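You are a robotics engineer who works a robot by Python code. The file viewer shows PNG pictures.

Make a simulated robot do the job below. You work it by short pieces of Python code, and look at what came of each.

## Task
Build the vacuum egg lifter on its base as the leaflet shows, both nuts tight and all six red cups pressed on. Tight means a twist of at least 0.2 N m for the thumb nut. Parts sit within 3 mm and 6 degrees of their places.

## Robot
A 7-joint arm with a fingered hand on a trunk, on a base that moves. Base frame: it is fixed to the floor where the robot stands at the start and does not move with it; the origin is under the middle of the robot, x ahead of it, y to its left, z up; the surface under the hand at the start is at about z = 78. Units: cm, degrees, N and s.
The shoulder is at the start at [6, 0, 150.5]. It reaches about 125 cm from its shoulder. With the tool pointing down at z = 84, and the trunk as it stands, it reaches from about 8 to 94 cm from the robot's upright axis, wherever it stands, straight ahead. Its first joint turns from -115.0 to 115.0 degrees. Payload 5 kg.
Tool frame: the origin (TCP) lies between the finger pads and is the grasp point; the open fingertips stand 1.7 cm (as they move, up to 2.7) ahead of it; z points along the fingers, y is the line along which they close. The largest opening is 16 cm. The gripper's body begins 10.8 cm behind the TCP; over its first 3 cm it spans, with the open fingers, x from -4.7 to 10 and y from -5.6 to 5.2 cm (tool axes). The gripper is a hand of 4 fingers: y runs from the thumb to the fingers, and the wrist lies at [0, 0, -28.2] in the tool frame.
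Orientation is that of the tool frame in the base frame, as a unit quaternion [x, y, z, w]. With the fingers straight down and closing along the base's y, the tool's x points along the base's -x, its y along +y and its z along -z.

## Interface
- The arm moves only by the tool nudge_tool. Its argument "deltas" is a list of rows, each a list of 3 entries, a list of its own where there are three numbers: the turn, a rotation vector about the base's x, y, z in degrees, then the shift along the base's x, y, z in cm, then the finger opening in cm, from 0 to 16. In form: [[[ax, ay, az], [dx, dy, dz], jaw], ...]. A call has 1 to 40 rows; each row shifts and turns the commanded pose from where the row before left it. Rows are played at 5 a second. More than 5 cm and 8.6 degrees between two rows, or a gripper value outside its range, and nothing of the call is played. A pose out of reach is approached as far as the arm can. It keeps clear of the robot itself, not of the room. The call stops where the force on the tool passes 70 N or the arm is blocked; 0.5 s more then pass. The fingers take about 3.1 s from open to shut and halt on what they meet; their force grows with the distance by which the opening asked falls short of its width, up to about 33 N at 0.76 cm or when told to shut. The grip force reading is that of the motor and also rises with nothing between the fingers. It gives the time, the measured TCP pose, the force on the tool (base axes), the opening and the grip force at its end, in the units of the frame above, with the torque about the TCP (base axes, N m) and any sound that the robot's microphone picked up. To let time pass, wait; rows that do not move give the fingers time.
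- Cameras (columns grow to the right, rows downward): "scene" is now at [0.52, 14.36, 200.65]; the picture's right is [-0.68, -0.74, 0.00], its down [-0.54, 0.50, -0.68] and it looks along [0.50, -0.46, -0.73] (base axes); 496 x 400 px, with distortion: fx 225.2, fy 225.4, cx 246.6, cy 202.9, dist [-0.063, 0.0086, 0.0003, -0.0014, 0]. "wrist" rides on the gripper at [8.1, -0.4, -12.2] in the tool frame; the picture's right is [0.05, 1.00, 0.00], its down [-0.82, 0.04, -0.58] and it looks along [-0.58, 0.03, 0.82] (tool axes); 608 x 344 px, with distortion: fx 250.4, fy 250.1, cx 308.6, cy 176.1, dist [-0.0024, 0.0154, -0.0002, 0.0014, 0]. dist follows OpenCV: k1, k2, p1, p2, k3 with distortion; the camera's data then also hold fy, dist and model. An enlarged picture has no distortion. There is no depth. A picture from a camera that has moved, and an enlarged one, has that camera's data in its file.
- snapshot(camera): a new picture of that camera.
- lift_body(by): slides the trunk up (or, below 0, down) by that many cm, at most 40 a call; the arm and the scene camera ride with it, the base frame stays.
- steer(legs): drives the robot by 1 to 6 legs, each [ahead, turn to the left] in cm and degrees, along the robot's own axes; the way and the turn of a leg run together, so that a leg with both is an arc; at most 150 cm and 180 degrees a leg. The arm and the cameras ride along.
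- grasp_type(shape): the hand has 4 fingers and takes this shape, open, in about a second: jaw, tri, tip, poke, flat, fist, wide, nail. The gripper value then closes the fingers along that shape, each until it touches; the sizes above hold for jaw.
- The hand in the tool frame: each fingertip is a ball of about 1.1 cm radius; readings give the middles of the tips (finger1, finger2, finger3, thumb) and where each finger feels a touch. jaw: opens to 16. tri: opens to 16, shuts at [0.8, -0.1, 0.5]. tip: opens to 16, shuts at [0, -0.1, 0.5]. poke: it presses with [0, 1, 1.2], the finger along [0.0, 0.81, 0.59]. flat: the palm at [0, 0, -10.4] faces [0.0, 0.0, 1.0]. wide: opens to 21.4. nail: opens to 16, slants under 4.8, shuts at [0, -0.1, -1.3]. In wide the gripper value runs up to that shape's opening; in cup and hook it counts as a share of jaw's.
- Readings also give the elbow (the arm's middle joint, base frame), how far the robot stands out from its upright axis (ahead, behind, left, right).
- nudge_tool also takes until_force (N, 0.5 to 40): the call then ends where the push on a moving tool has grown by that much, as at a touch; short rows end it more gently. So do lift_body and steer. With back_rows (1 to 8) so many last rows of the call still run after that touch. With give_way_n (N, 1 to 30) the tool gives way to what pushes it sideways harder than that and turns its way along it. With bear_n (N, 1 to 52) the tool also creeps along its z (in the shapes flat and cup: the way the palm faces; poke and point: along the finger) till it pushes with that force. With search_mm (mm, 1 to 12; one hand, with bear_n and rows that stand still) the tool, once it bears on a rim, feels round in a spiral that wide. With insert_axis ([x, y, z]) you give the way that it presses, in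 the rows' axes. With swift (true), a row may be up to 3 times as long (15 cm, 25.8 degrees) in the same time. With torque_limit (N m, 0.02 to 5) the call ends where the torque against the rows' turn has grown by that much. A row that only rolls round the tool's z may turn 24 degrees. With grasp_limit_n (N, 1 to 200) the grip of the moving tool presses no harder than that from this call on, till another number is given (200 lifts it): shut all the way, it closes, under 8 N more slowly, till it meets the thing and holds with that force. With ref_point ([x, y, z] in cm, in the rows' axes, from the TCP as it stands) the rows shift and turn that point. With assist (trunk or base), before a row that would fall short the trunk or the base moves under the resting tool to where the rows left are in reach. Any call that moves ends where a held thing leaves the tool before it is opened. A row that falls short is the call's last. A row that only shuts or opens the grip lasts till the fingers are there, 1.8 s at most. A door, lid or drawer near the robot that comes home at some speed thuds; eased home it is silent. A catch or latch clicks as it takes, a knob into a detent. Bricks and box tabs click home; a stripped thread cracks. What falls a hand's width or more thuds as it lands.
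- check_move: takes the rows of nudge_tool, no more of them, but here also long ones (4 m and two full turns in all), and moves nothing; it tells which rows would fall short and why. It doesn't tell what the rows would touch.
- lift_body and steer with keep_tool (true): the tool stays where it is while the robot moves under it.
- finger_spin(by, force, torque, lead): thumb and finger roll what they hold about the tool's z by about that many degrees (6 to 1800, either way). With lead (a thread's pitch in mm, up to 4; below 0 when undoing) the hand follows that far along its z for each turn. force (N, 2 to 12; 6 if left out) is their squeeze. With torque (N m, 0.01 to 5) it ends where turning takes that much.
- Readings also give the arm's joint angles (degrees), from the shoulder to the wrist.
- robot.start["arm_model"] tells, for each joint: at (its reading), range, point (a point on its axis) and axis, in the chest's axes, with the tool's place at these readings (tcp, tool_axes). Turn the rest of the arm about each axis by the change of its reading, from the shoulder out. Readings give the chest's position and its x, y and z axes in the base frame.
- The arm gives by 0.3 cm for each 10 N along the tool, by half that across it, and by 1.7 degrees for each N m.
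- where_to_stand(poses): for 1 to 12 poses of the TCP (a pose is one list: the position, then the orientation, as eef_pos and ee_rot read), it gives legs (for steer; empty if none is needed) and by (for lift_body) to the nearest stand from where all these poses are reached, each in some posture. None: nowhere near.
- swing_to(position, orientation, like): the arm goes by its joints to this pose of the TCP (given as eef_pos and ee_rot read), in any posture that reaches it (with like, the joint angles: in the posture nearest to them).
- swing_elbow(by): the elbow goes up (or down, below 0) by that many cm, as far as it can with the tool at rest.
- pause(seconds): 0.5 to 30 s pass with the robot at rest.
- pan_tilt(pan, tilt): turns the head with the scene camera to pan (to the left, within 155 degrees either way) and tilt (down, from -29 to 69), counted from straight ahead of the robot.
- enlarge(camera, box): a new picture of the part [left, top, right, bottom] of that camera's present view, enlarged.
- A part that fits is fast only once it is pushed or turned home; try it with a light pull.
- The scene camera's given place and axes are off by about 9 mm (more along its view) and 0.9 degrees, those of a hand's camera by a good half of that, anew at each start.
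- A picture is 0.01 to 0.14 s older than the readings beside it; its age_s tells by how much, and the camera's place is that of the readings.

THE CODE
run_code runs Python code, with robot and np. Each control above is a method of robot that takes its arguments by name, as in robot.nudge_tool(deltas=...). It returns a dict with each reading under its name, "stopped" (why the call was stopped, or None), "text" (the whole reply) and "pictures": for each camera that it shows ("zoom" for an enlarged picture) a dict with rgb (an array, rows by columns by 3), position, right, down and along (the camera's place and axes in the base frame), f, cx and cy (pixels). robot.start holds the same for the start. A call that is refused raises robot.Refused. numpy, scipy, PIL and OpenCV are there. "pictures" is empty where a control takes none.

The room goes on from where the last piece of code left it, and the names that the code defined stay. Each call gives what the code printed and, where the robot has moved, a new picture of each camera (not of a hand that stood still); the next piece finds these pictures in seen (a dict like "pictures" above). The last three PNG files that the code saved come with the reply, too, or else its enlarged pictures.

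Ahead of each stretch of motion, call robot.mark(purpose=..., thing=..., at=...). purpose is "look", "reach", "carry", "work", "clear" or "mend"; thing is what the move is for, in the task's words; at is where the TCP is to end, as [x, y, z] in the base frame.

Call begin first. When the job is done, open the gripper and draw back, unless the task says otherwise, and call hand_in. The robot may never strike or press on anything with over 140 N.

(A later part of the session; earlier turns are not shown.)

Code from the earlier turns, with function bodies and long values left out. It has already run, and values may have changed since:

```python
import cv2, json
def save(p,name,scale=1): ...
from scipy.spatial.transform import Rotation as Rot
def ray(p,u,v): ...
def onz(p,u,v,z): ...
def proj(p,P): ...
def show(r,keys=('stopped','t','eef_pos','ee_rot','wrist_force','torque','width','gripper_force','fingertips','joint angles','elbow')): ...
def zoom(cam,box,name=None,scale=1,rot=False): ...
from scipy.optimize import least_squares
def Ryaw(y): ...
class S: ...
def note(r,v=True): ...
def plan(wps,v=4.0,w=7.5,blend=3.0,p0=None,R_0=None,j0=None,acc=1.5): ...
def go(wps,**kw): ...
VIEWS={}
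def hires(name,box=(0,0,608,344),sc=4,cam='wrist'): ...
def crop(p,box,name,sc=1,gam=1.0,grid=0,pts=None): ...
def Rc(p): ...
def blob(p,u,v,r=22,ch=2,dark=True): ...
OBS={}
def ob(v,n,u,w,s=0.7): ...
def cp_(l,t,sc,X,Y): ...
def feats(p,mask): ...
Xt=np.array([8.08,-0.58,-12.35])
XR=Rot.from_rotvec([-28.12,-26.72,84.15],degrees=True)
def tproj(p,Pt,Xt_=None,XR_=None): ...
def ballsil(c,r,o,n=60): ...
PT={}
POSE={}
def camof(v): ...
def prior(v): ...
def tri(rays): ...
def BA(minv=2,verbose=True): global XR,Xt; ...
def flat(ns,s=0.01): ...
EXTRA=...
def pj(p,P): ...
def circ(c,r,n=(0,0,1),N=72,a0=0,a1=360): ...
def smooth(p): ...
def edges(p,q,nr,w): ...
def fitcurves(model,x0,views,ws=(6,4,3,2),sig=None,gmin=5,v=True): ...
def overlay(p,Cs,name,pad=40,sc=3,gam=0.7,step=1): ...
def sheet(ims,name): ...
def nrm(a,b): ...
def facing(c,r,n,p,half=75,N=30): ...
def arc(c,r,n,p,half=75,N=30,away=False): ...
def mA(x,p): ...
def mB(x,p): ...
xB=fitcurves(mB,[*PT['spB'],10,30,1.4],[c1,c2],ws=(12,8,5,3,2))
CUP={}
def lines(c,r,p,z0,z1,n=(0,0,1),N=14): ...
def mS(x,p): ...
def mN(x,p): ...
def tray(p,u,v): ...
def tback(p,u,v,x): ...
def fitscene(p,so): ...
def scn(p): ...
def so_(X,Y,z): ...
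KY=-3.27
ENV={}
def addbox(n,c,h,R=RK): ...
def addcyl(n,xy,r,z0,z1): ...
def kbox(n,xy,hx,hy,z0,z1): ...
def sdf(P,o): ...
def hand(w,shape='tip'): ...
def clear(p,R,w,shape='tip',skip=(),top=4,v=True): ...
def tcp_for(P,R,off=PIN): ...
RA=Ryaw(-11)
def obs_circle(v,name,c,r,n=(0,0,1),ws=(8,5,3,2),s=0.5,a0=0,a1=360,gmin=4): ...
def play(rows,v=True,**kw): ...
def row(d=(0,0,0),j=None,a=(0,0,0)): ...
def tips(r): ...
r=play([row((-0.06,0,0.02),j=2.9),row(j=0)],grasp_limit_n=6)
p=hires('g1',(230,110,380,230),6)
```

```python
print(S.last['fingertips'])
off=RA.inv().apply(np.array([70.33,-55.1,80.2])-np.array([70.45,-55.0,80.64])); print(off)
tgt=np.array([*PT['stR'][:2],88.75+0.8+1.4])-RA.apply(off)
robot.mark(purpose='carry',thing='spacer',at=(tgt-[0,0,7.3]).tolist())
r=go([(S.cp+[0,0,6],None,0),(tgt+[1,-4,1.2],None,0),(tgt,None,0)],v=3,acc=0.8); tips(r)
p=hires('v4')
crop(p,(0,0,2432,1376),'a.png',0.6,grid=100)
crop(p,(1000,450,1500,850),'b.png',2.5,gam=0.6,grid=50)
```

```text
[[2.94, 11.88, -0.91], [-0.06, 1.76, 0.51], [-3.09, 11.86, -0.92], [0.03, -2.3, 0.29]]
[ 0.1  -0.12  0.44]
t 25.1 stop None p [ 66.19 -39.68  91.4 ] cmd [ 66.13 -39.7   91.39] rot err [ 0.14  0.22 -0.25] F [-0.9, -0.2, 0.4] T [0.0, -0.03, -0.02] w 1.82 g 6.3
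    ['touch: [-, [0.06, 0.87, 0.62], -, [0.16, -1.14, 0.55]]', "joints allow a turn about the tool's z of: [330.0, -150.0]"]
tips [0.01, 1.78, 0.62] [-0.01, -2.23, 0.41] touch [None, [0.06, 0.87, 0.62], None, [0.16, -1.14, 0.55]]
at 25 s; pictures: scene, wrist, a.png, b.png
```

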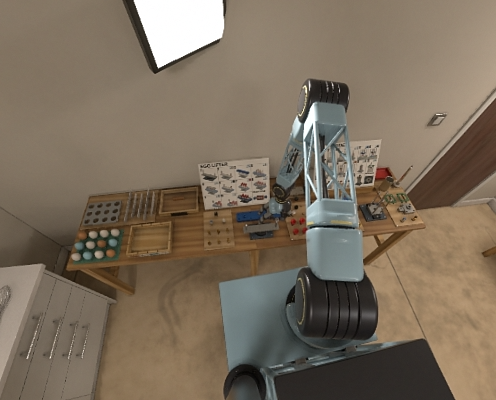

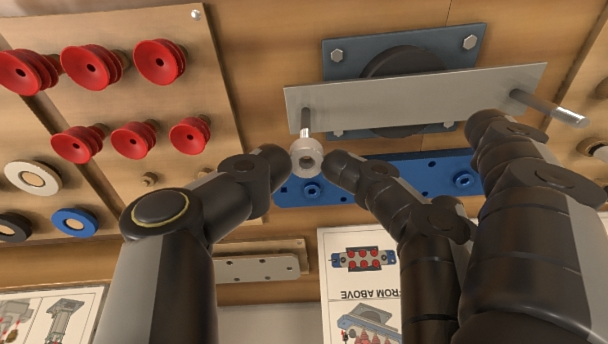

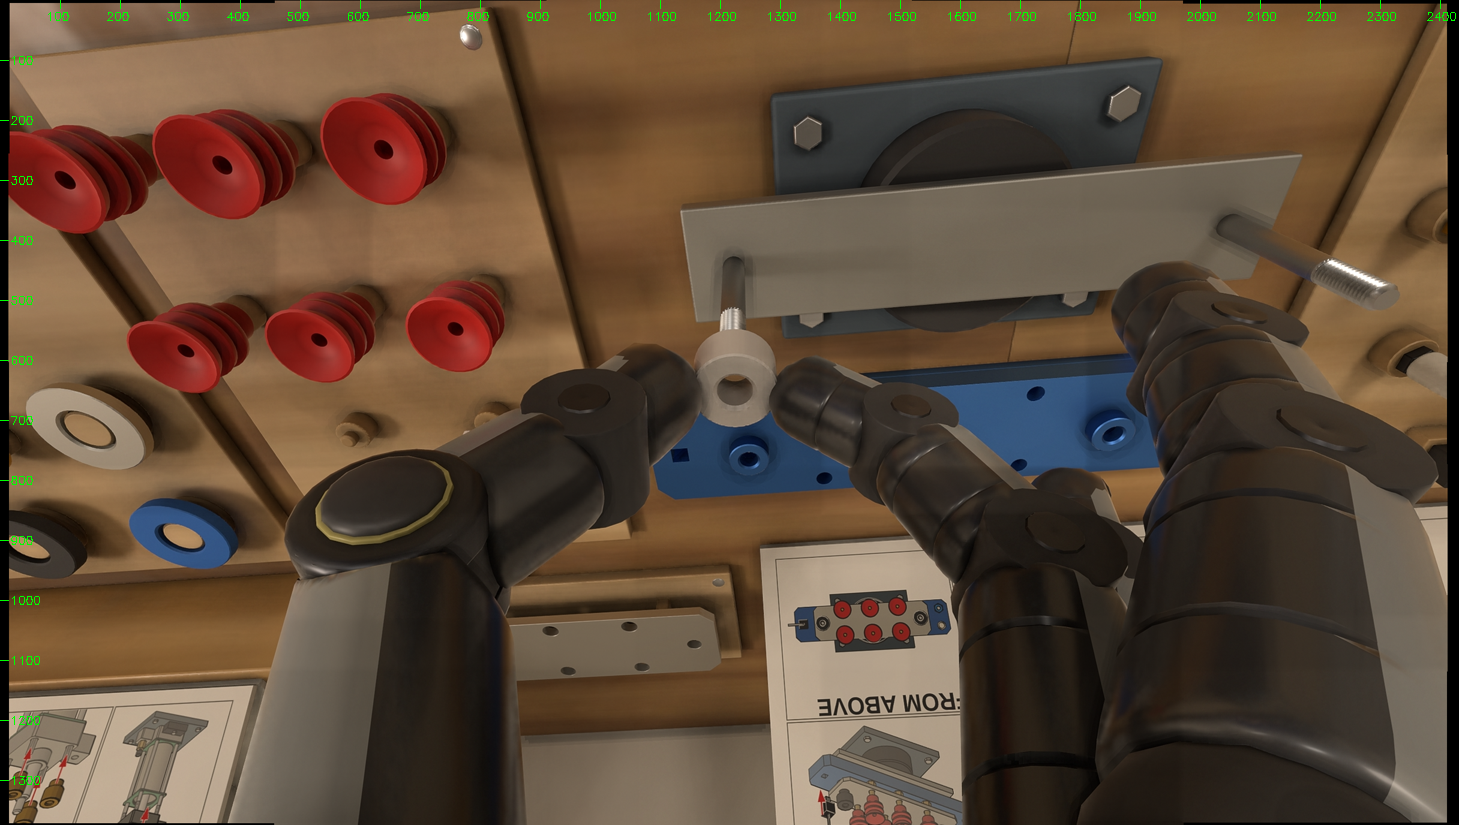

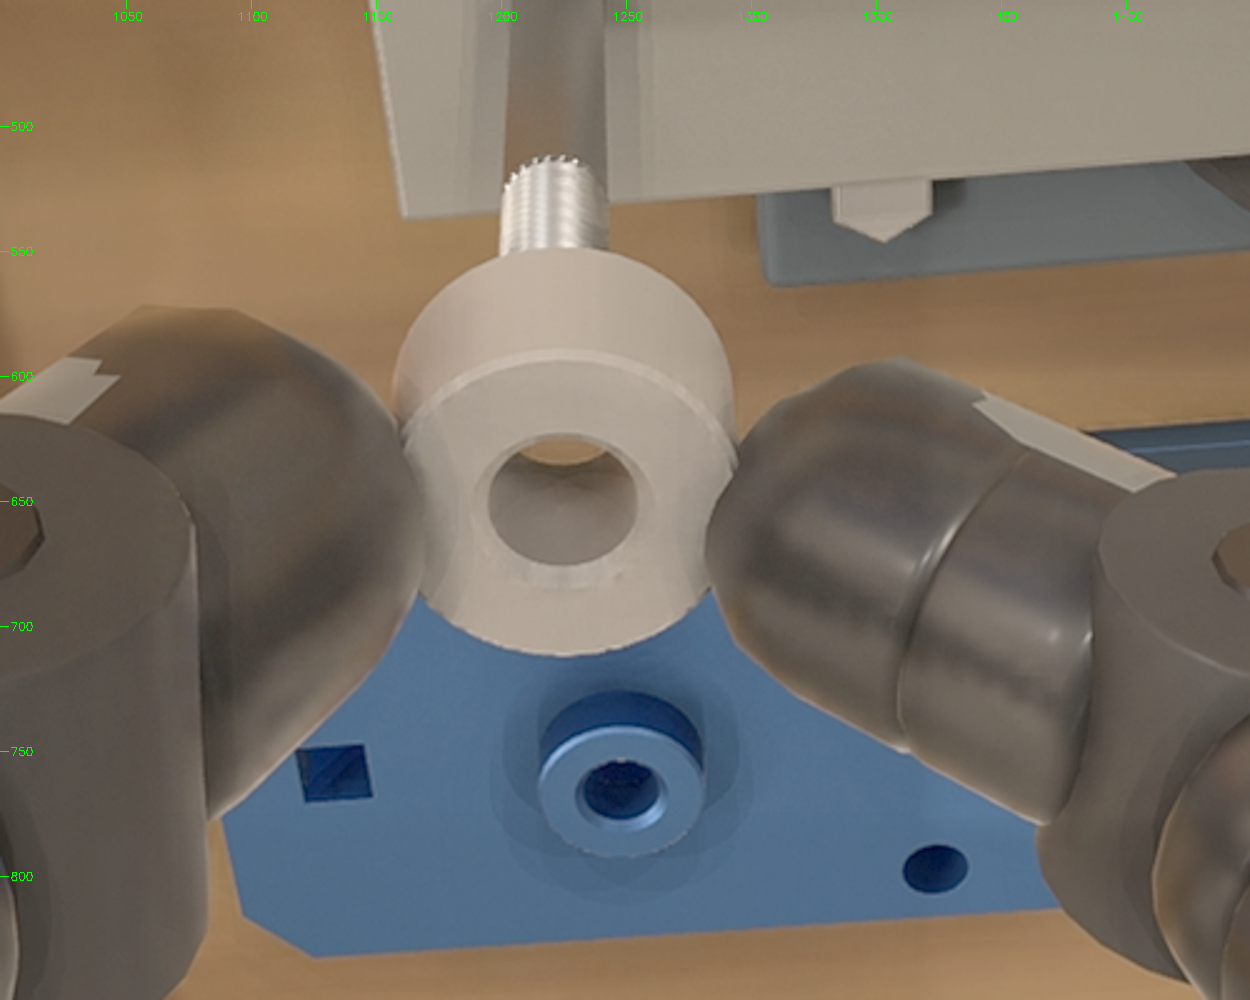

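```python
print(S.last['fingertips'])
def Hplane(p,z):
    K=np.array([[p['f'],0,p['cx']],[0,p['f'],p['cy']],[0,0,1]]); M=np.stack([p['right'],p['down'],p['along']])
    return K@M@np.array([[1,0,-p['position'][0]],[0,1,-p['position'][1]],[0,0,z-p['position'][2]]])
def match(v,n,ref,rad=0.65,srch=14):
    p=camof(v); q=camof(ref); P=onz(q,*OBS[(ref,n)][:2],PT[n][2]); uv=pj(p,P)[0]; d=np.linalg.norm(P-p['position'])
    if (P-p['position'])@p['along']<3: return None
    h=int(np.clip(rad*p['f']/d,10,60)); u0,v0=int(round(uv[0])),int(round(uv[1])); Hh,Ww=p['rgb'].shape[:2]
    if u0-h-srch<14 or v0-h-srch<5 or u0+h+srch>=Ww-14 or v0+h+srch>=Hh-2: return None
    H=np.array([[1,0,h-u0],[0,1,h-v0],[0,0,1.]])@Hplane(p,P[2])@np.linalg.inv(Hplane(q,P[2]))
    T=cv2.warpPerspective(q['rgb'],H,(2*h+1,2*h+1),flags=cv2.INTER_CUBIC).astype(np.float32)
    I=p['rgb'][v0-h-srch:v0+h+srch+1,u0-h-srch:u0+h+srch+1].astype(np.float32)
    g=lambda a: (lambda b: cv2.GaussianBlur(b,(0,0),1.0)-cv2.GaussianBlur(b,(0,0),6))(np.sqrt(np.maximum(a,0)))
    m=cv2.matchTemplate(g(I),g(T),cv2.TM_CCOEFF_NORMED); _,sc,_,(x,y)=cv2.minMaxLoc(m)
    if min(x,y)<1 or max(x,y)>2*srch-1: return None
    dx=0.5*(m[y,x-1]-m[y,x+1])/(m[y,x-1]-2*m[y,x]+m[y,x+1]); dy=0.5*(m[y-1,x]-m[y+1,x])/(m[y-1,x]-2*m[y,x]+m[y+1,x])
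    return uv+[x-srch+dx,y-srch+dy],sc
GONE=set(['spA'])
def autoobs(v,thr=0.8,srch=14,only=None,v_=True):
    POSE.setdefault(v,prior(v)); p=camof(v); got=[]
    for n in list(PT):
        if n in GONE or n.startswith('lf') or (v,n) in OBS or (only and not n.startswith(only)): continue
        refs=[w for (w,m) in OBS if m==n and w!=v and w in POSE]
        if not refs: continue
        dn=(p['position']-PT[n])/np.linalg.norm(p['position']-PT[n])
        def cost(w): e=POSE[w][0]+POSE[w][1].apply(Xt)-PT[n]; return -(e/np.linalg.norm(e))@dn
        refs.sort(key=cost)
        for w in refs[:2]:
            m=match(v,n,w,srch=srch,rad=1.9 if n.startswith('cup') else 0.65) if not n.startswith('cup') else None
            if m and m[1]>thr: ob(v,n,*m[0],0.7); got.append((n,round(m[1],2))); break
    if v_: print('matched',got)
    return got
def localize(v,verbose=True):
    pr=prior(v); ns=[n for (w,n) in OBS if w==v and n in PT]; p=VIEWS[v]
    if not ns: POSE[v]=pr; print('no points'); return camof(v)
    P=np.array([PT[n] for n in ns]); o=np.array([OBS[(v,n)] for n in ns])
    def res(d):
        POSE[v]=(pr[0]+d[:3],Rot.from_rotvec(d[3:],degrees=True)*pr[1]); return np.r_[((pj(camof(v),P)-o[:,:2])/np.hypot(o[:,2:],0.4)).ravel(),d[:3]/0.07,d[3:]/0.08]
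    s=least_squares(res,np.zeros(6),loss='soft_l1',f_scale=1.5); res(s.x); e=np.linalg.norm(pj(camof(v),P)-o[:,:2],axis=1)
    if verbose: print(v,'pose',POSE[v][0],'d',s.x,'n',len(ns),'rms',round(float(np.sqrt((e**2).mean())),2),[(n,round(x,1)) for n,x in zip(ns,e) if x>2])
    return camof(v)
autoobs('v4'); c4=localize('v4')
for n in CUP: obs_circle('v4','cup'+n,PT['cup'+n],1.59,ws=(5,3,2))
for n,q in dict(N1=(60.35,-50.45),N2=(60.05,-55.95)).items():
    for v in ('v1','v4'): obs_circle(v,'cup'+n,[*q,83.11],1.59,ws=(12,8,5,3,2))
names=BA(); c4=camof('v4')
print({n:PT[n] for n in ('stR','stL','cupN1','cupN2') if n in PT})
xs=fitcurves(lambda x,p:lines([x[0],x[1],88.72],0.397,p,-6.0,-2.3),PT['stR'][:2],[camof(v) for v in ('v1','v2','v4')],ws=(4,3,2)); STR=np.array([*xs,88.72])
xs=fitcurves(lambda x,p:lines([x[0],x[1],88.72],0.397,p,-6.0,-2.3),PT['stL'][:2],[camof(v) for v in ('v1','v4')],ws=(4,3,2)); STL=np.array([*xs,88.72]); print(np.linalg.norm(STL-STR))
def mSp(x,p):
    n=nrm(x[3],x[4]); c=np.array(x[:3])
    return [arc(c,1.05,n,p,55,away=True),arc(c-0.05*n,1.1,n,p,60),circ(c-0.09*n,0.44,n),arc(c-n*1.35,1.1,n,p,70),arc(c-n*1.31,0.44,n,p,35,away=True)]
x0=np.r_[POSE['v4'][0]+POSE['v4'][1].apply(off),0,0]
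xh=fitcurves(mSp,x0,[c4],ws=(6,4,3,2),sig=[1,1,0.03,3,3],gmin=3); print(x0)
overlay(c4,mSp(xh,c4)+lines(STR,0.4,c4,-6,-1),'a.png',sc=3.5,pad=30)
print('bottom',xh[:3]-1.4*nrm(xh[3],xh[4]),'stud',STR)
```

```text
[[3.05, 9.48, 0.39], [0.01, 1.78, 0.62], [-2.99, 9.54, 0.4], [-0.01, -2.23, 0.41]]
matched [('barNR', 0.91), ('bossL', 0.9), ('bossR', 0.85), ('mF1', 0.87), ('mF3', 0.95), ('mN1', 0.94), ('mSq', 0.88), ('pegS2', 0.92), ('boltNR', 0.91)]
v4 pose [ 66.16 -39.65  91.43] d [-0.02  0.05  0.05 -0.05 -0.    0.07] n 9 rms 0.74 []
Xt [  8.37  -0.43 -12.24] +- [0.12 0.07 0.17] dR [-0.51  0.21 -0.17] +- [0.14 0.09 0.11] cost 22.380004809001367
v0 [ 0.07  0.01 -0.04 -0.   -0.03 -0.02] rms 0.36 []
v1 [-0.03 -0.04  0.01  0.03 -0.05  0.03] rms 0.5 [('cupF1', np.float64(1.8))]
v2 [ 0.04  0.03 -0.   -0.02  0.02 -0.01] rms 0.47 []
v3 [-0.02 -0.02 -0.02  0.03  0.06 -0.04] rms 0.46 []
v4 [-0.02  0.04  0.03 -0.02 -0.02  0.03] rms 0.37 []
{'stR': array([ 66.  , -39.8 ,  88.73]), 'stL': array([ 66.98, -22.24,  88.72]), 'cupN1': array([ 60.35, -50.21,  83.57]), 'cupN2': array([ 60.07, -55.9 ,  83.23])}
fit [66.004, -39.816] med 0.15
fit [66.99, -22.25] med 0.12
17.593206567767364
fit [65.956, -39.725, 91.021, -0.56, -0.867] med 0.24
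[ 66.05 -39.76  90.97   0.     0.  ]
bottom [ 65.98 -39.74  89.62] stud [ 66.   -39.82  88.72]
at 25 s; pictures: a.png
```

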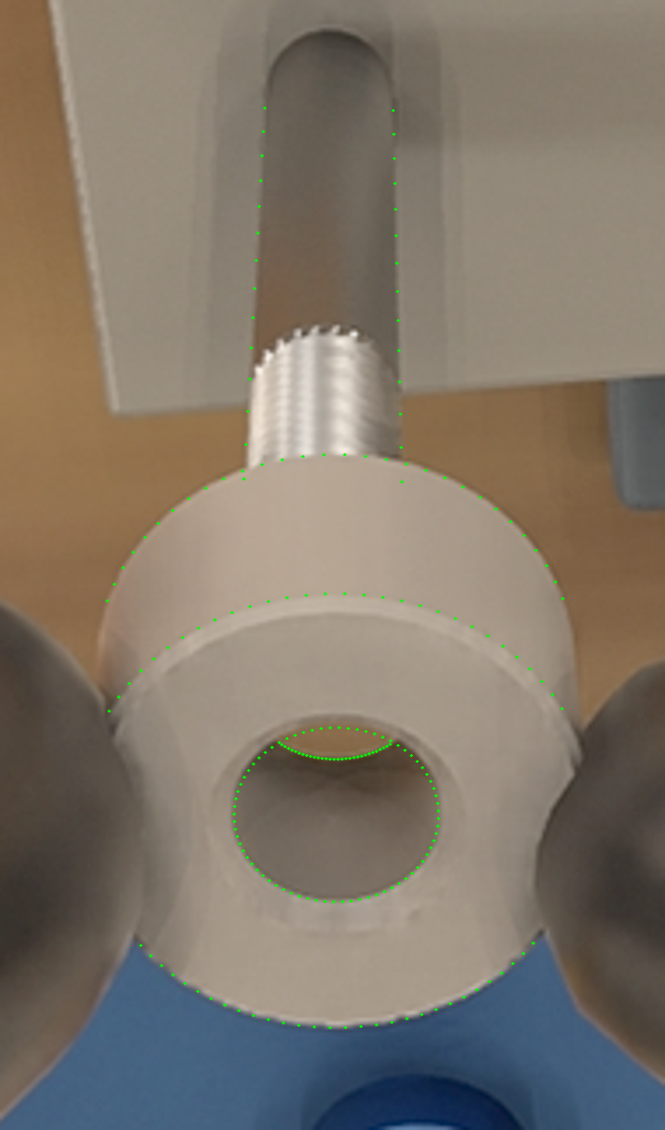

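```python
rows=[row((0.03,-0.08,-0.4)),row((0,0,-0.3)),row((0,0,-0.2)),row((0,0,-0.2)),row((0,0,-0.3))]+[row((0,0,-0.5))]*11+[row((0,0,-0.2)),row((0,0,-0.15))]+[row((0,0,-0.1))]*3
r=play(rows,until_force=3); tips(r); print(r['fingertips'])
```

```text
t 29.7 stop stopped in row 21: the force on the tool changed by as much as was asked; the commanded pose now lies on the row's line, as far along as the tool got p [ 66.05 -39.72  84.31] cmd [ 66.05 -39.72  84.31] rot err [ 0.25  0.21 -0.14] F [0.0, 0.3, 1.4] T [-0.03, -0.02, 0.04] w 1.86 g 5.6
    ['touch: [-, [-0.17, 0.93, 0.51], -, [0.24, -1.21, 0.45]]', "joints allow a turn about the tool's z of: [360.0, -160.0]", "stopped in row 21: the force on the tool changed by as much as was asked; the commanded pose now lies on the row's line, as far along as the tool got"]
tips [0.01, 1.81, 0.69] [-0.01, -2.23, 0.41] touch [None, [-0.17, 0.93, 0.51], None, [0.24, -1.21, 0.45]]
[[3.05, 9.48, 0.39], [0.01, 1.81, 0.69], [-2.99, 9.54, 0.4], [-0.01, -2.23, 0.41]]
at 30 s; pictures: scene, wrist
```

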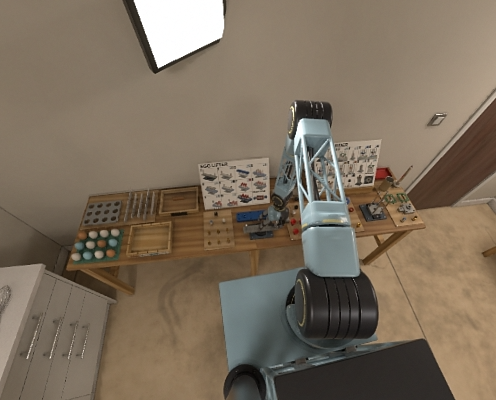

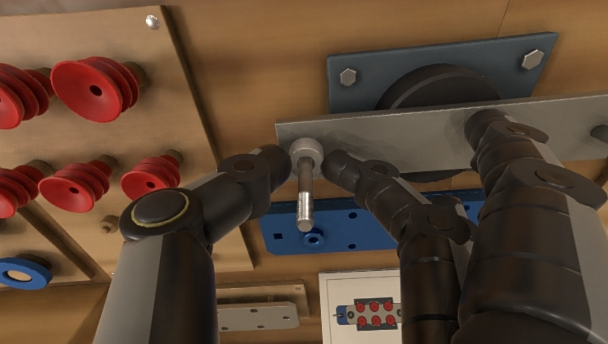

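```python
def mB2(x,p):
    n=nrm(x[3],x[4]); c=np.array(x[:3])
    return [arc(c-0.025*n,1.08,n,p,70,away=True),arc(c-0.03*n,1.08,n,p,70),circ(c-0.05*n,0.45,n),arc(c-n*1.35,1.1,n,p,70)]
xB=fitcurves(mB2,xB[:5],[camof(v) for v in ('v1','v2','v3')],ws=(5,3,2))
nB=nrm(xB[3],xB[4]); cB=xB[:3]-0.7*nB; print(nB,np.degrees(np.arccos(nB[2])),cB)
sheet([overlay(camof(v),mB2(xB,camof(v)),None,step=2,pad=25) for v in ('v1','v2','v3')],'a.png')
del ENV['spA']
def Rtilt(yaw,tilt,roll=0): return Ryaw(yaw)*Rot.from_euler('y',tilt,degrees=True)*Rot.from_euler('x',roll,degrees=True)
yawB=np.degrees(np.arctan2(nB[1],nB[0])); print(yawB,Rtilt(yawB,35).apply([0,0,-1]))
PIN=np.array([0,-0.15,0.55])
for t in (0,15,25,35):
    R=Rtilt(yawB,t); print(t,end=' '); clear(tcp_for(cB+[0,0,0.15],R,PIN),R,3.6,skip=('spB','rboard'),top=6)
RB=Rtilt(yawB,np.degrees(np.arccos(nB[2]))); gB=tcp_for(cB+[0,0,0.15],RB,PIN)
rows=plan([(S.cp+[0,0,7.5],None,3.6),(gB+nB*9,RB,3.6),(gB,None,3.6)])
print(robot.check_move(deltas=rows)['text'])
```

```text
fit [74.914, -54.205, 80.591, 21.127, 27.109] med 0.38
[ 0.45 -0.35  0.83] 34.36936057161499 [ 74.6  -53.96  80.01]
-37.9304642000973 [ 0.45 -0.35  0.82]
0 [(1.06, 'f2', 'table'), (1.11, 'th', 'table'), (1.23, 'f1', 'mani'), (1.36, 'th', 'pegS1'), (1.62, 'f2', 'pegN1'), (1.72, 'f2', 'pegS1')]
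15 [(1.06, 'f2', 'table'), (1.11, 'th', 'table'), (1.38, 'th', 'pegS1'), (1.56, 'f2', 'pegN1'), (1.57, 'th', 'pegS2'), (1.65, 'th', 'pegS2p')]
25 [(1.07, 'f2', 'table'), (1.1, 'th', 'table'), (1.27, 'f3', 'pboard'), (1.39, 'th', 'pegS1'), (1.43, 'th', 'pegS2p'), (1.44, 'f2', 'pegN1')]
35 [(0.82, 'f3', 'pboard'), (0.9, 'f3', 'table'), (1.07, 'f2', 'table'), (1.09, 'th', 'table'), (1.2, 'th', 'pegS2p'), (1.26, 'th', 'pegS2')]
every row is in reach
fingertips at the last pose, as now bent (base frame): [[78.7, -44.9, 81.8], [75.8, -52.6, 80.0], [82.6, -48.0, 78.5], [73.5, -55.7, 80.2]]
at 30 s; pictures: scene, wrist, a.png
```

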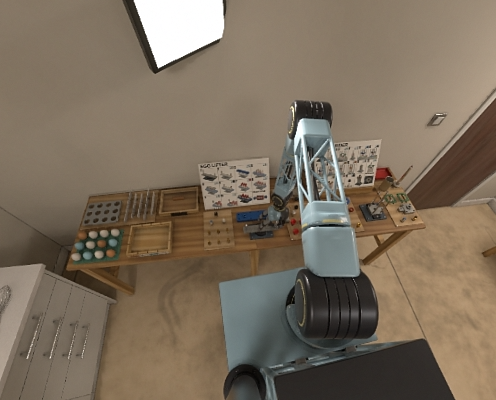

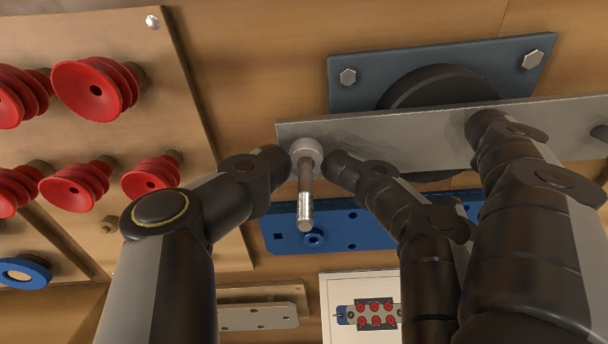

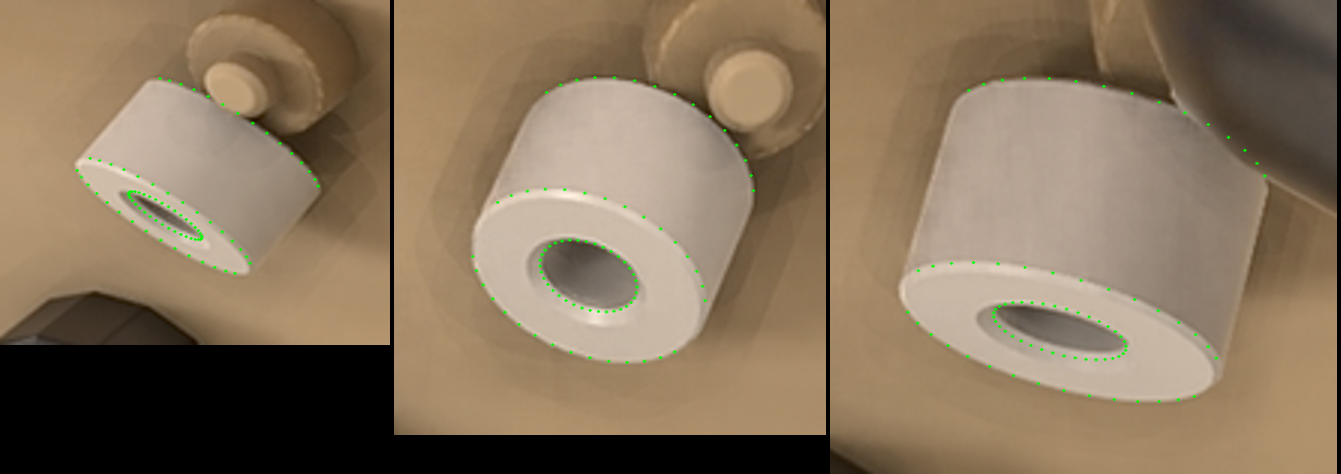

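```python
def pathclear(rows,shape='tip',skip=(),w=None,start=0):
    p=S.cp.copy(); R=S.cR; best={}
    for i,(a,d,j) in enumerate(rows):
        for f in (0.5,0.5):
            p=p+np.array(d)*f; R=Rot.from_rotvec(np.array(a)*f,degrees=True)*R
            if i<start: continue
            for c,hn,n in clear(p,R,w or j,shape,skip,v=False)[:8]:
                if c<best.get((hn,n),(99,))[0]: best[(hn,n)]=(c,i)
    out=sorted((c,i,k) for k,(c,i) in best.items()); print('path clearance',out[:5]); return out[0][0]
ENV['spR']=('c',np.array([*STR[:2],82.95]),1.1,0.7)
gB=tcp_for(cB+0.3*nB,RB,PIN)
robot.mark(purpose='clear',thing='spacer',at=(S.cp+[0,0,7]).tolist())
r=play([row(j=3.6)]); print(r['fingertips'])
robot.mark(purpose='reach',thing='second spacer',at=gB.tolist())
rows=plan([(S.cp+[0,0,1.5],None,3.6),(S.cp+[2,-0.3,8],None,3.6),(gB+nB*7+[0,0,2],RB,3.6),(gB+nB*2.8,None,3.6)],v=3.5)
if pathclear(rows,skip=('spB','spR','bar'))>0.3:
    r=play(rows); print(r['fingertips'],r['joint angles'])
    p=hires('v5'); autoobs('v5'); c5=localize('v5')
    crop(p,(0,0,2432,1376),'a.png',0.6,grid=100,pts=pj(c5,np.vstack(mB2(xB,c5)+list(PT.values()))))
```

```text
t 31.4 stop None p [ 65.99 -39.72  84.07] cmd [ 66.05 -39.72  84.31] rot err [ 0.25  0.21 -0.14] F [0.5, 1.0, -0.2] T [0.01, 0.01, 0.0] w 3.57 g 0.1
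    ['mean force: [-0.07, 0.08, 0.38]', "joints allow a turn about the tool's z of: [360.0, -160.0]"]
[[2.98, 12.42, -1.42], [-0.01, 2.88, 0.61], [-2.95, 12.34, -1.39], [0.0, -3.03, 0.47]]
path clearance [(1.1, 11, ('f3', 'plate')), (1.3, 0, ('th', 'stR')), (1.55, 0, ('f2', 'stR')), (1.66, 11, ('f2', 'pegN1p')), (1.98, 11, ('f2', 'pegN1'))]
t 34.4 stop None p [ 76.23 -55.05  82.8 ] cmd [ 76.32 -55.11  83.03] rot err [-0.01 -0.06  0.06] F [-0.7, 0.3, -0.7] T [-0.01, 0.01, 0.0] w 3.59 g 0.1
    ["joints allow a turn about the tool's z of: [250.0, -50.0]"]
[[2.94, 12.39, -1.56], [0.02, 2.8, 0.64], [-3.03, 12.36, -1.52], [0.0, -3.03, 0.47]] [30.6, 106.4, 27.7, 27.3, -22.4, 82.5, -72.3]
matched [('mF3', 0.91), ('mSq', 0.89)]
v5 pose [ 76.26 -55.07  82.84] d [-0.04 -0.   -0.05 -0.03  0.01 -0.  ] n 2 rms 0.34 []
at 34 s; pictures: scene, wrist, a.png
```

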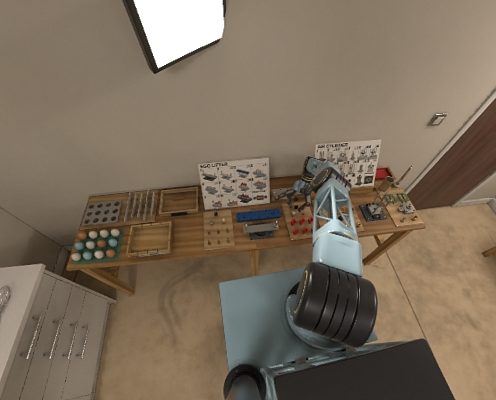

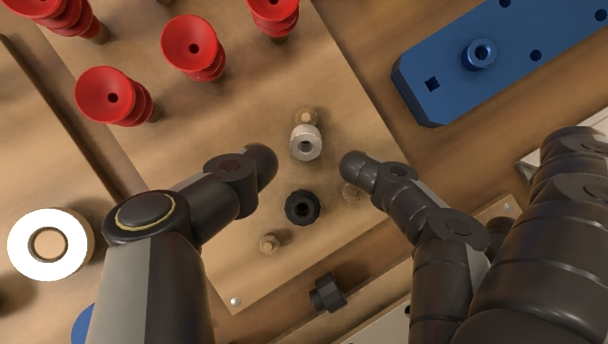

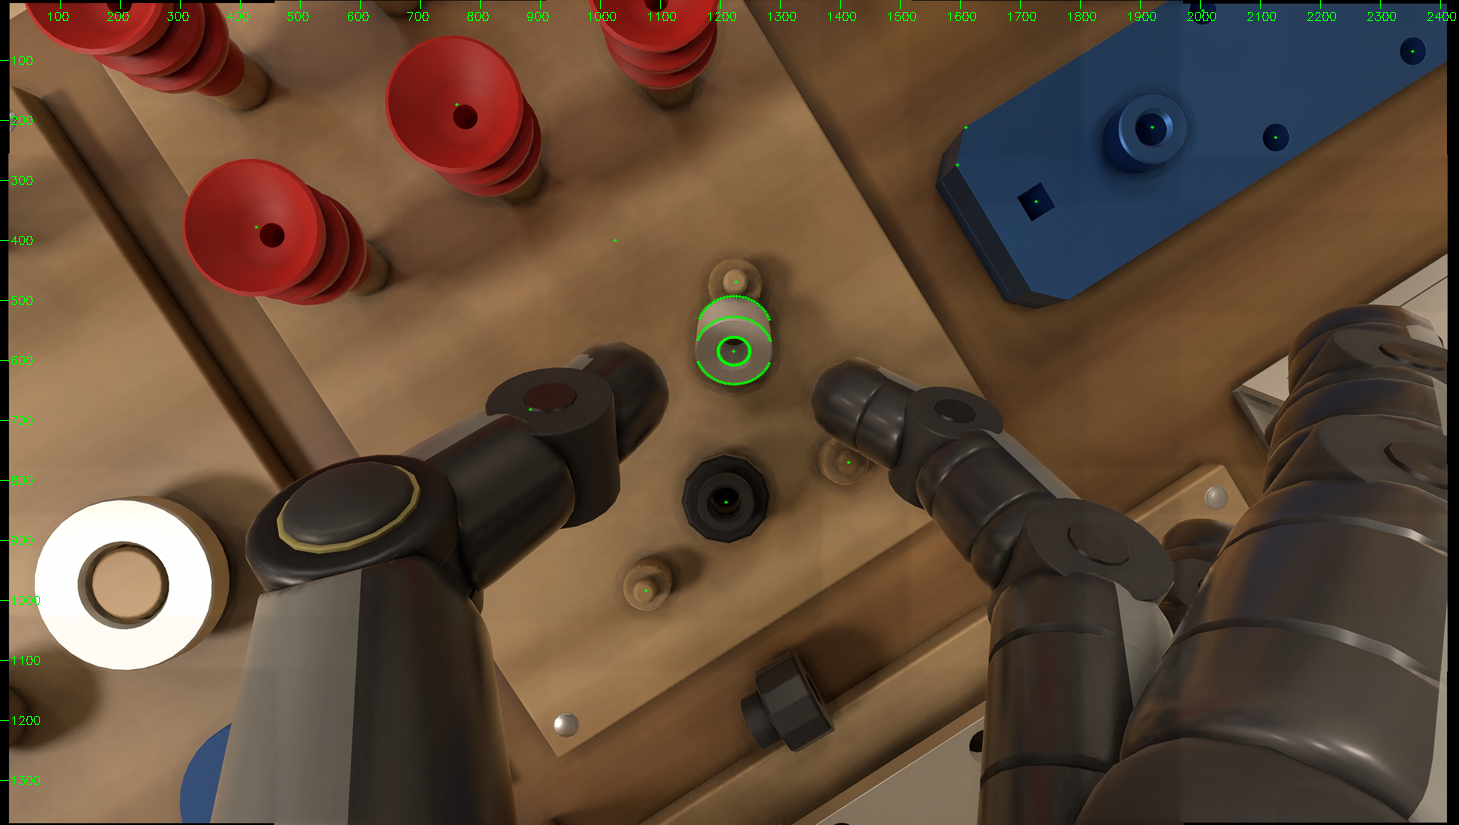

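```python
VIEWS['v5']['cp']=VIEWS['v5']['cp']+np.array([-0.08,0.04,-0.2])
for n in ('F2','F3'): obs_circle('v5','cup'+n,PT['cup'+n],1.59,ws=(5,3,2))
for n in ('pegS1','pegN1','pegN2'): print(obs_circle('v5',n,PT[n],0.3,ws=(4,3,2),s=0.8,gmin=2))
obs_circle('v5','nutA',PT['nutA'],0.8,ws=(4,3,2),s=0.8,gmin=2); obs_circle('v5','bossR',PT['bossR'],0.97,ws=(4,3,2),s=0.8,gmin=2)
ob('v5','mF2',*blob(VIEWS['v5'],2355,85,r=32,ch=1),0.5)
EXTRA[-1]=flat(['cupF1','cupF2','cupF3','cupN1','cupN2'],0.01)
names=BA(); c5=camof('v5')
xB=fitcurves(mB2,xB[:5],[camof(v) for v in ('v1','v2','v3','v5')],ws=(4,3,2)); nB=nrm(xB[3],xB[4]); cB=xB[:3]-0.7*nB
S.cp=POSE['v5'][0].copy()
gB=tcp_for(cB+0.3*nB,RB,PIN); print(gB)
rows=plan([(gB,None,3.6)],v=0.8,acc=0.4)
r=play(rows,until_force=3); tips(r)
```

```text
[-0.01 -0.01  0.35]
[0.01 0.03 0.33]
[-0.03  0.05  0.34]
Xt [  8.34  -0.42 -12.23] +- [0.08 0.06 0.1 ] dR [-0.48  0.2  -0.21] +- [0.11 0.07 0.09] cost 31.422070008193348
v0 [ 0.05  0.01 -0.07  0.01 -0.03 -0.  ] rms 0.43 []
v1 [-0.03 -0.03 -0.    0.01 -0.06  0.02] rms 0.54 [('cupF1', np.float64(1.9))]
v2 [ 0.05  0.02  0.02 -0.02  0.03  0.  ] rms 0.6 []
v3 [-0.02 -0.03 -0.01 -0.    0.06 -0.05] rms 0.44 []
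v4 [-0.02  0.03  0.03 -0.   -0.01  0.05] rms 0.45 []
v5 [-0.   -0.01 -0.01  0.01 -0.01 -0.03] rms 0.49 []
fit [74.956, -54.222, 80.553, 20.8, 27.036] med 0.34
[ 75.12 -54.16  80.68]
t 36.0 stop None p [ 75.16 -54.2   80.83] cmd [ 75.12 -54.16  80.68] rot err [-0.08 -0.04  0.2 ] F [0.2, 0.4, 0.5] T [0.0, -0.02, 0.03] w 3.59 g 0.0
    ["joints allow a turn about the tool's z of: [250.0, 0.0]"]
tips [0.02, 2.8, 0.64] [0.0, -3.03, 0.47] touch None
at 36 s; pictures: scene, wrist
```

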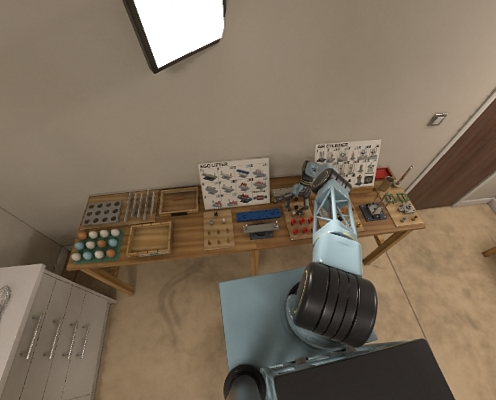

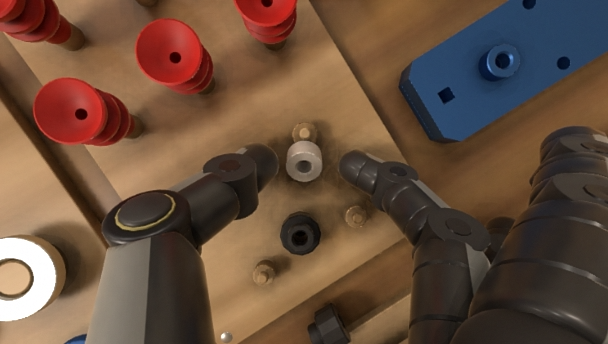

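```python
d=RB.apply([0,-0.12,0.1])
r=play([row(d,j=2.9),row(j=0)],grasp_limit_n=6); tips(r); print(r['fingertips'])
p=hires('g2',(230,110,380,230),6)
crop(p,(0,0,900,720),'a.png',1.3,gam=0.6)
```

```text
t 37.7 stop None p [ 75.09 -54.39  80.67] cmd [ 75.   -54.22  80.59] rot err [-0.08 -0.04  0.2 ] F [-0.2, -0.8, 0.6] T [-0.05, 0.03, -0.02] w 2.21 g 4.2
    ['touch: [-, [0.18, 0.95, 0.52], -, [-0.31, -1.73, 0.98]]', "joints allow a turn about the tool's z of: [250.0, 0.0]"]
tips [0.02, 1.88, 0.45] [-0.11, -2.29, 0.39] touch [None, [0.18, 0.95, 0.52], None, [-0.31, -1.73, 0.98]]
[[2.95, 10.82, -0.32], [0.02, 1.88, 0.45], [-3.03, 10.84, -0.29], [-0.11, -2.29, 0.39]]
at 38 s; pictures: scene, wrist, a.png
```

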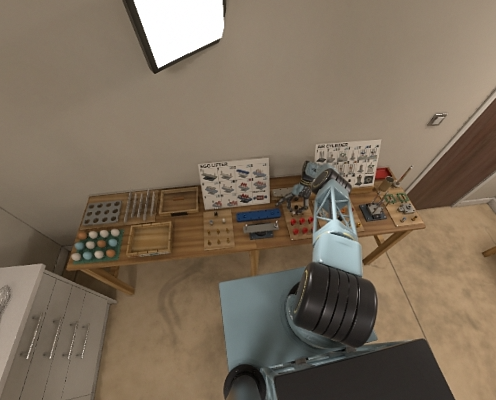

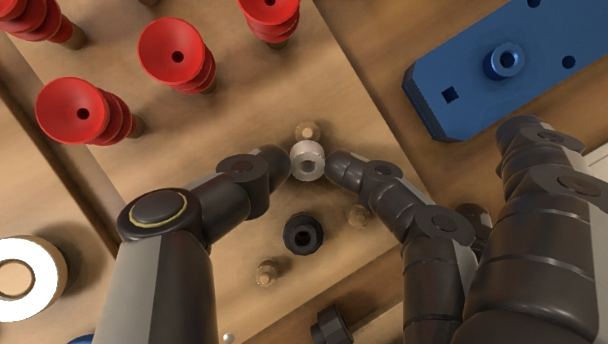

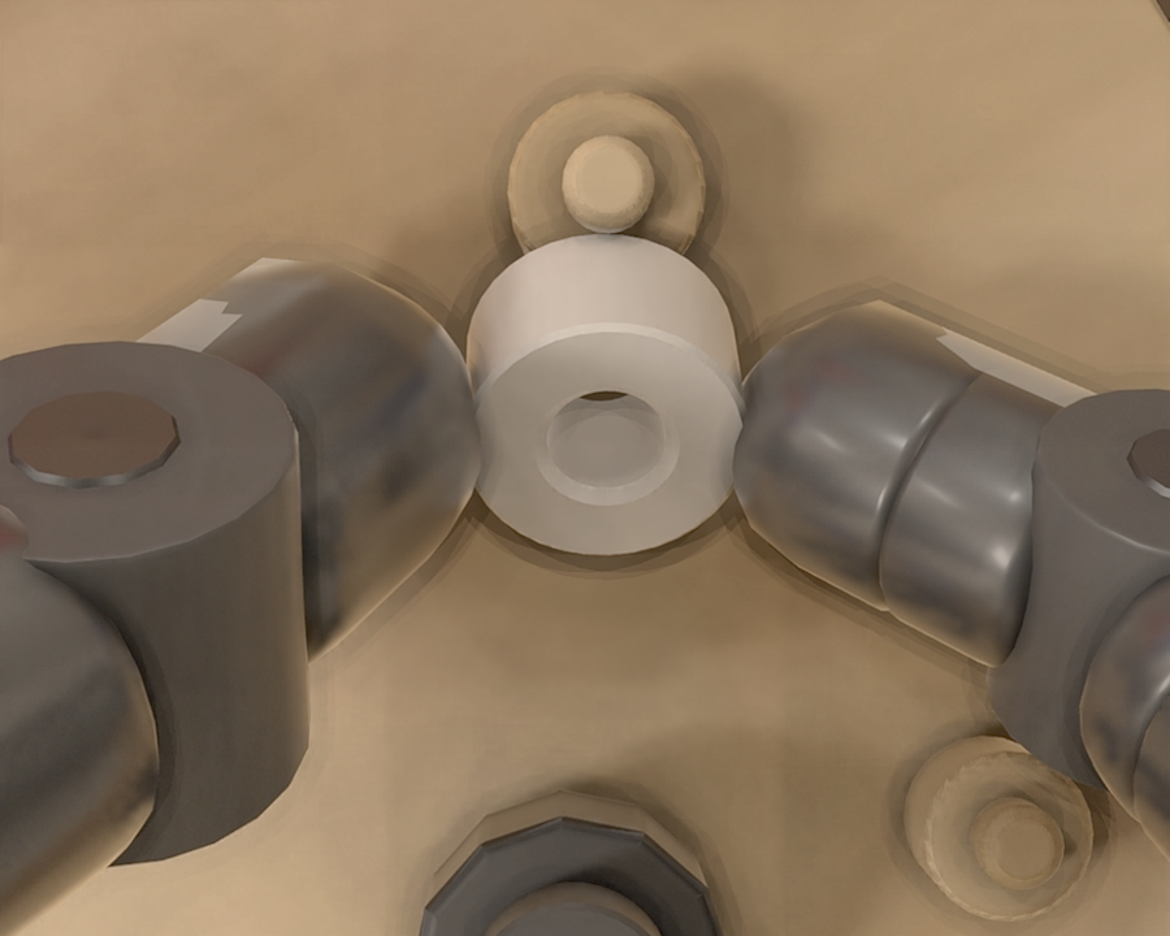

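```python
GONE.add('spB'); del ENV['spB']
def intool(p):  # camera in the tool frame
    d=dict(p); M=XR.as_matrix(); d.update(position=Xt.copy(),right=M[:,0],down=M[:,1],along=M[:,2]); return d
RM=Ryaw(-90+KY)
off=np.array([0.0,-0.1,0.3])
tgt=np.array([*STL[:2],88.75+0.8+1.4])-RM.apply(off)
robot.mark(purpose='carry',thing='second spacer',at=(tgt-[0,0,7.2]).tolist())
rows=plan([(S.cp+[0.6,-0.5,6],None,0),([72,-42,93.5],Ryaw(-55),0),(tgt+[1,-3,1.5],RM,0),(tgt,None,0)],v=3.5,acc=0.8)
if pathclear(rows,w=2.2,start=2)>0.3:
    r=play(rows); tips(r); print(r['joint angles'])
    p=hires('v6'); autoobs('v6'); c6=localize('v6')
    crop(p,(0,0,2432,1376),'a.png',0.6,grid=100,pts=pj(c6,np.vstack(list(PT.values()))))
    x0=np.r_[POSE['v6'][0]+POSE['v6'][1].apply(off),0,0]
    xh=fitcurves(mSp,x0,[c6],ws=(8,6,4,3,2),sig=[1,1,0.05,3,3],gmin=3); print(x0)
    overlay(c6,mSp(xh,c6)+lines(STL,0.4,c6,-6,-1),'b.png',sc=3,pad=30)
    print('bottom',xh[:3]-1.4*nrm(xh[3],xh[4]),'stud',STL)
```

```text
path clearance [(1.56, 16, ('th', 'stL')), (1.64, 16, ('f2', 'stL')), (2.26, 2, ('f3', 'plate')), (2.93, 2, ('f2', 'pegN1p')), (2.93, 2, ('th', 'pegS1p'))]
t 41.6 stop None p [ 67.2  -22.21  91.31] cmd [ 67.09 -22.26  91.25] rot err [-0.16  0.17  0.03] F [0.4, -0.6, 0.5] T [-0.02, 0.02, 0.01] w 2.05 g 6.5
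    ['touch: [-, [0.2, 1.07, 0.45], -, [-0.15, -1.1, 0.38]]', "joints allow a turn about the tool's z of: [230.0, -250.0]"]
tips [0.02, 1.88, 0.45] [-0.03, -2.16, 0.37] touch [None, [0.2, 1.07, 0.45], None, [-0.15, -1.1, 0.38]]
[-8.3, 68.4, 0.7, 106.8, -9.4, 4.8, 21.0]
matched [('boltFR', 0.82), ('bossL', 0.85), ('bossR', 0.92), ('mF0', 0.87), ('mF1', 0.96), ('mN0', 0.9), ('mN1', 0.95), ('mN3', 0.93), ('mSq', 0.99), ('nutA', 0.82), ('boltNL', 0.88)]
v6 pose [ 67.32 -22.18  91.3 ] d [ 0.    0.07  0.   -0.01 -0.04  0.02] n 11 rms 0.71 []
fit [67.346, -22.128, 91.077, 0.685, 2.473] med 0.34
[ 67.22 -22.17  91.     0.     0.  ]
bottom [ 67.29 -22.11  89.68] stud [ 66.99 -22.25  88.72]
at 42 s; pictures: scene, wrist, a.png, b.png
```

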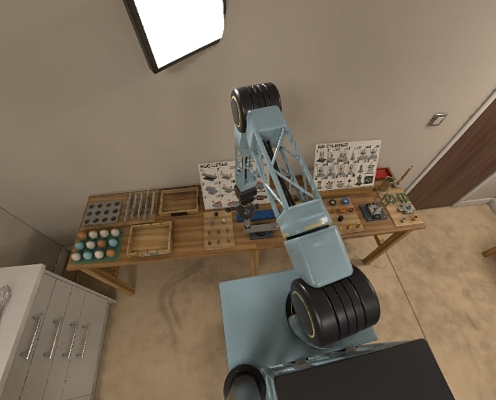

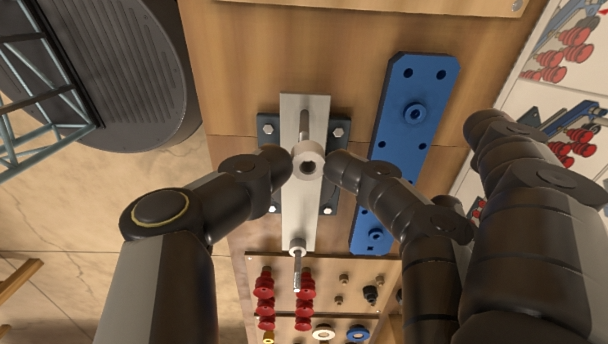

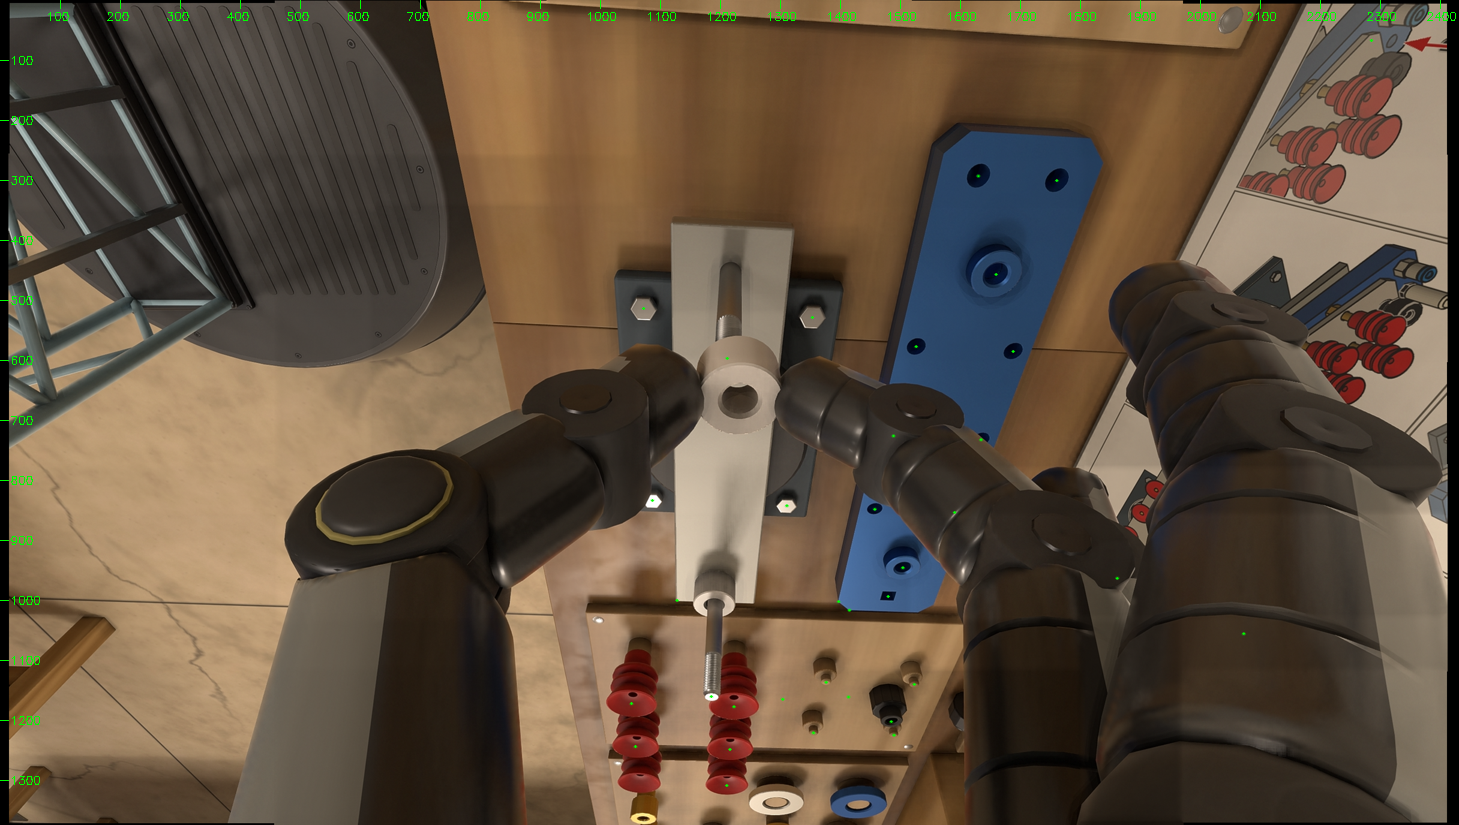

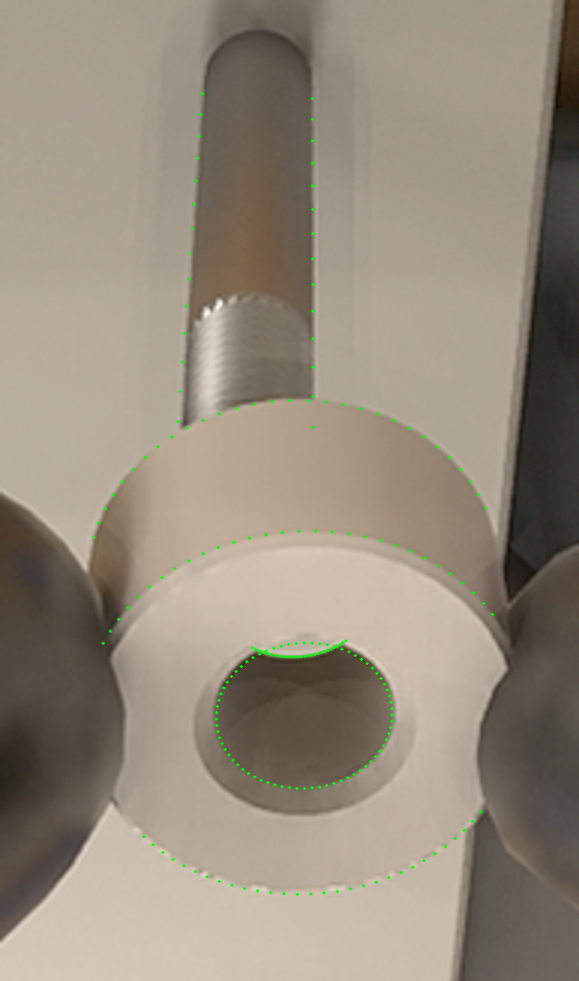

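```python
VIEWS['v6']['cp']=np.array([0,0,0.])
names=BA(); c6=camof('v6')
xs=fitcurves(lambda x,p:lines([x[0],x[1],88.72],0.397,p,-6.0,-2.3),STL[:2],[camof(v) for v in ('v1','v4','v6')],ws=(4,3,2)); STL=np.array([*xs,88.72])
xs=fitcurves(lambda x,p:lines([x[0],x[1],88.72],0.397,p,-4.5,-2.3),STR[:2],[camof(v) for v in ('v1','v2','v4')],ws=(4,3,2)); STR=np.array([*xs,88.72]); print(np.linalg.norm(STL-STR))
def mSp(x,p):
    n=nrm(x[3],x[4]); c=np.array(x[:3])
    return [arc(c-0.05*n,1.1,n,p,60),arc(c-0.08*n,0.44,n,p,100,away=True),arc(c,0.53,n,p,100,away=True),arc(c-n*1.35,1.1,n,p,70),arc(c-n*1.32,0.44,n,p,25,away=True)]+lines(c,1.1,p,-1.3,-0.9,n,5)
for sz in (0.05,0.5):
    xh2=fitcurves(mSp,xh,[c6],ws=(4,3,2),sig=[1,1,sz,3,3],gmin=3); print('bottom',xh2[:3]-1.4*nrm(xh2[3],xh2[4]),'stud',STL,'in tool',POSE['v6'][1].inv().apply(xh2[:3]-POSE['v6'][0]))
c4=camof('v4'); x4=fitcurves(mSp,[65.956,-39.725,91.021,-0.56,-0.867],[c4],ws=(4,3,2),sig=[1,1,0.5,3,3],gmin=3); print(POSE['v4'][1].inv().apply(x4[:3]-POSE['v4'][0]))
sheet([overlay(c6,mSp(xh2,c6),None,sc=4,pad=30),overlay(c4,mSp(x4,c4),None,sc=4,pad=30)],'a.png')
```

```text
Xt [  8.37  -0.45 -12.25] +- [0.06 0.05 0.1 ] dR [-0.49  0.21 -0.21] +- [0.08 0.06 0.08] cost 32.62600009970942
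v0 [ 0.05  0.   -0.07  0.   -0.03 -0.01] rms 0.36 []
v1 [-0.03 -0.03 -0.    0.01 -0.06  0.02] rms 0.54 [('cupF1', np.float64(1.9))]
v2 [ 0.05  0.03  0.02 -0.02  0.03 -0.  ] rms 0.58 []
v3 [-0.01 -0.02 -0.   -0.    0.06 -0.05] rms 0.44 []
v4 [-0.02  0.02  0.03 -0.01 -0.02  0.04] rms 0.47 []
v5 [-0.01 -0.01 -0.01  0.01 -0.01 -0.02] rms 0.54 []
v6 [ 0.    0.02  0.   -0.01 -0.01  0.02] rms 0.22 []
fit [66.973, -22.275] med 0.16
fit [65.997, -39.842] med 0.11
17.594637833686416
fit [67.327, -22.115, 91.185, 0.695, 2.504] med 0.2
bottom [ 67.27 -22.1   89.79] stud [ 66.97 -22.27  88.72] in tool [0.12 0.   0.11]
fit [67.327, -22.113, 91.188, 0.698, 2.505] med 0.19
bottom [ 67.27 -22.1   89.79] stud [ 66.97 -22.27  88.72] in tool [0.12 0.   0.11]
fit [65.945, -39.755, 91.055, -0.563, -0.727] med 0.26
[ 0.2  -0.13  0.36]
at 42 s; pictures: a.png
```

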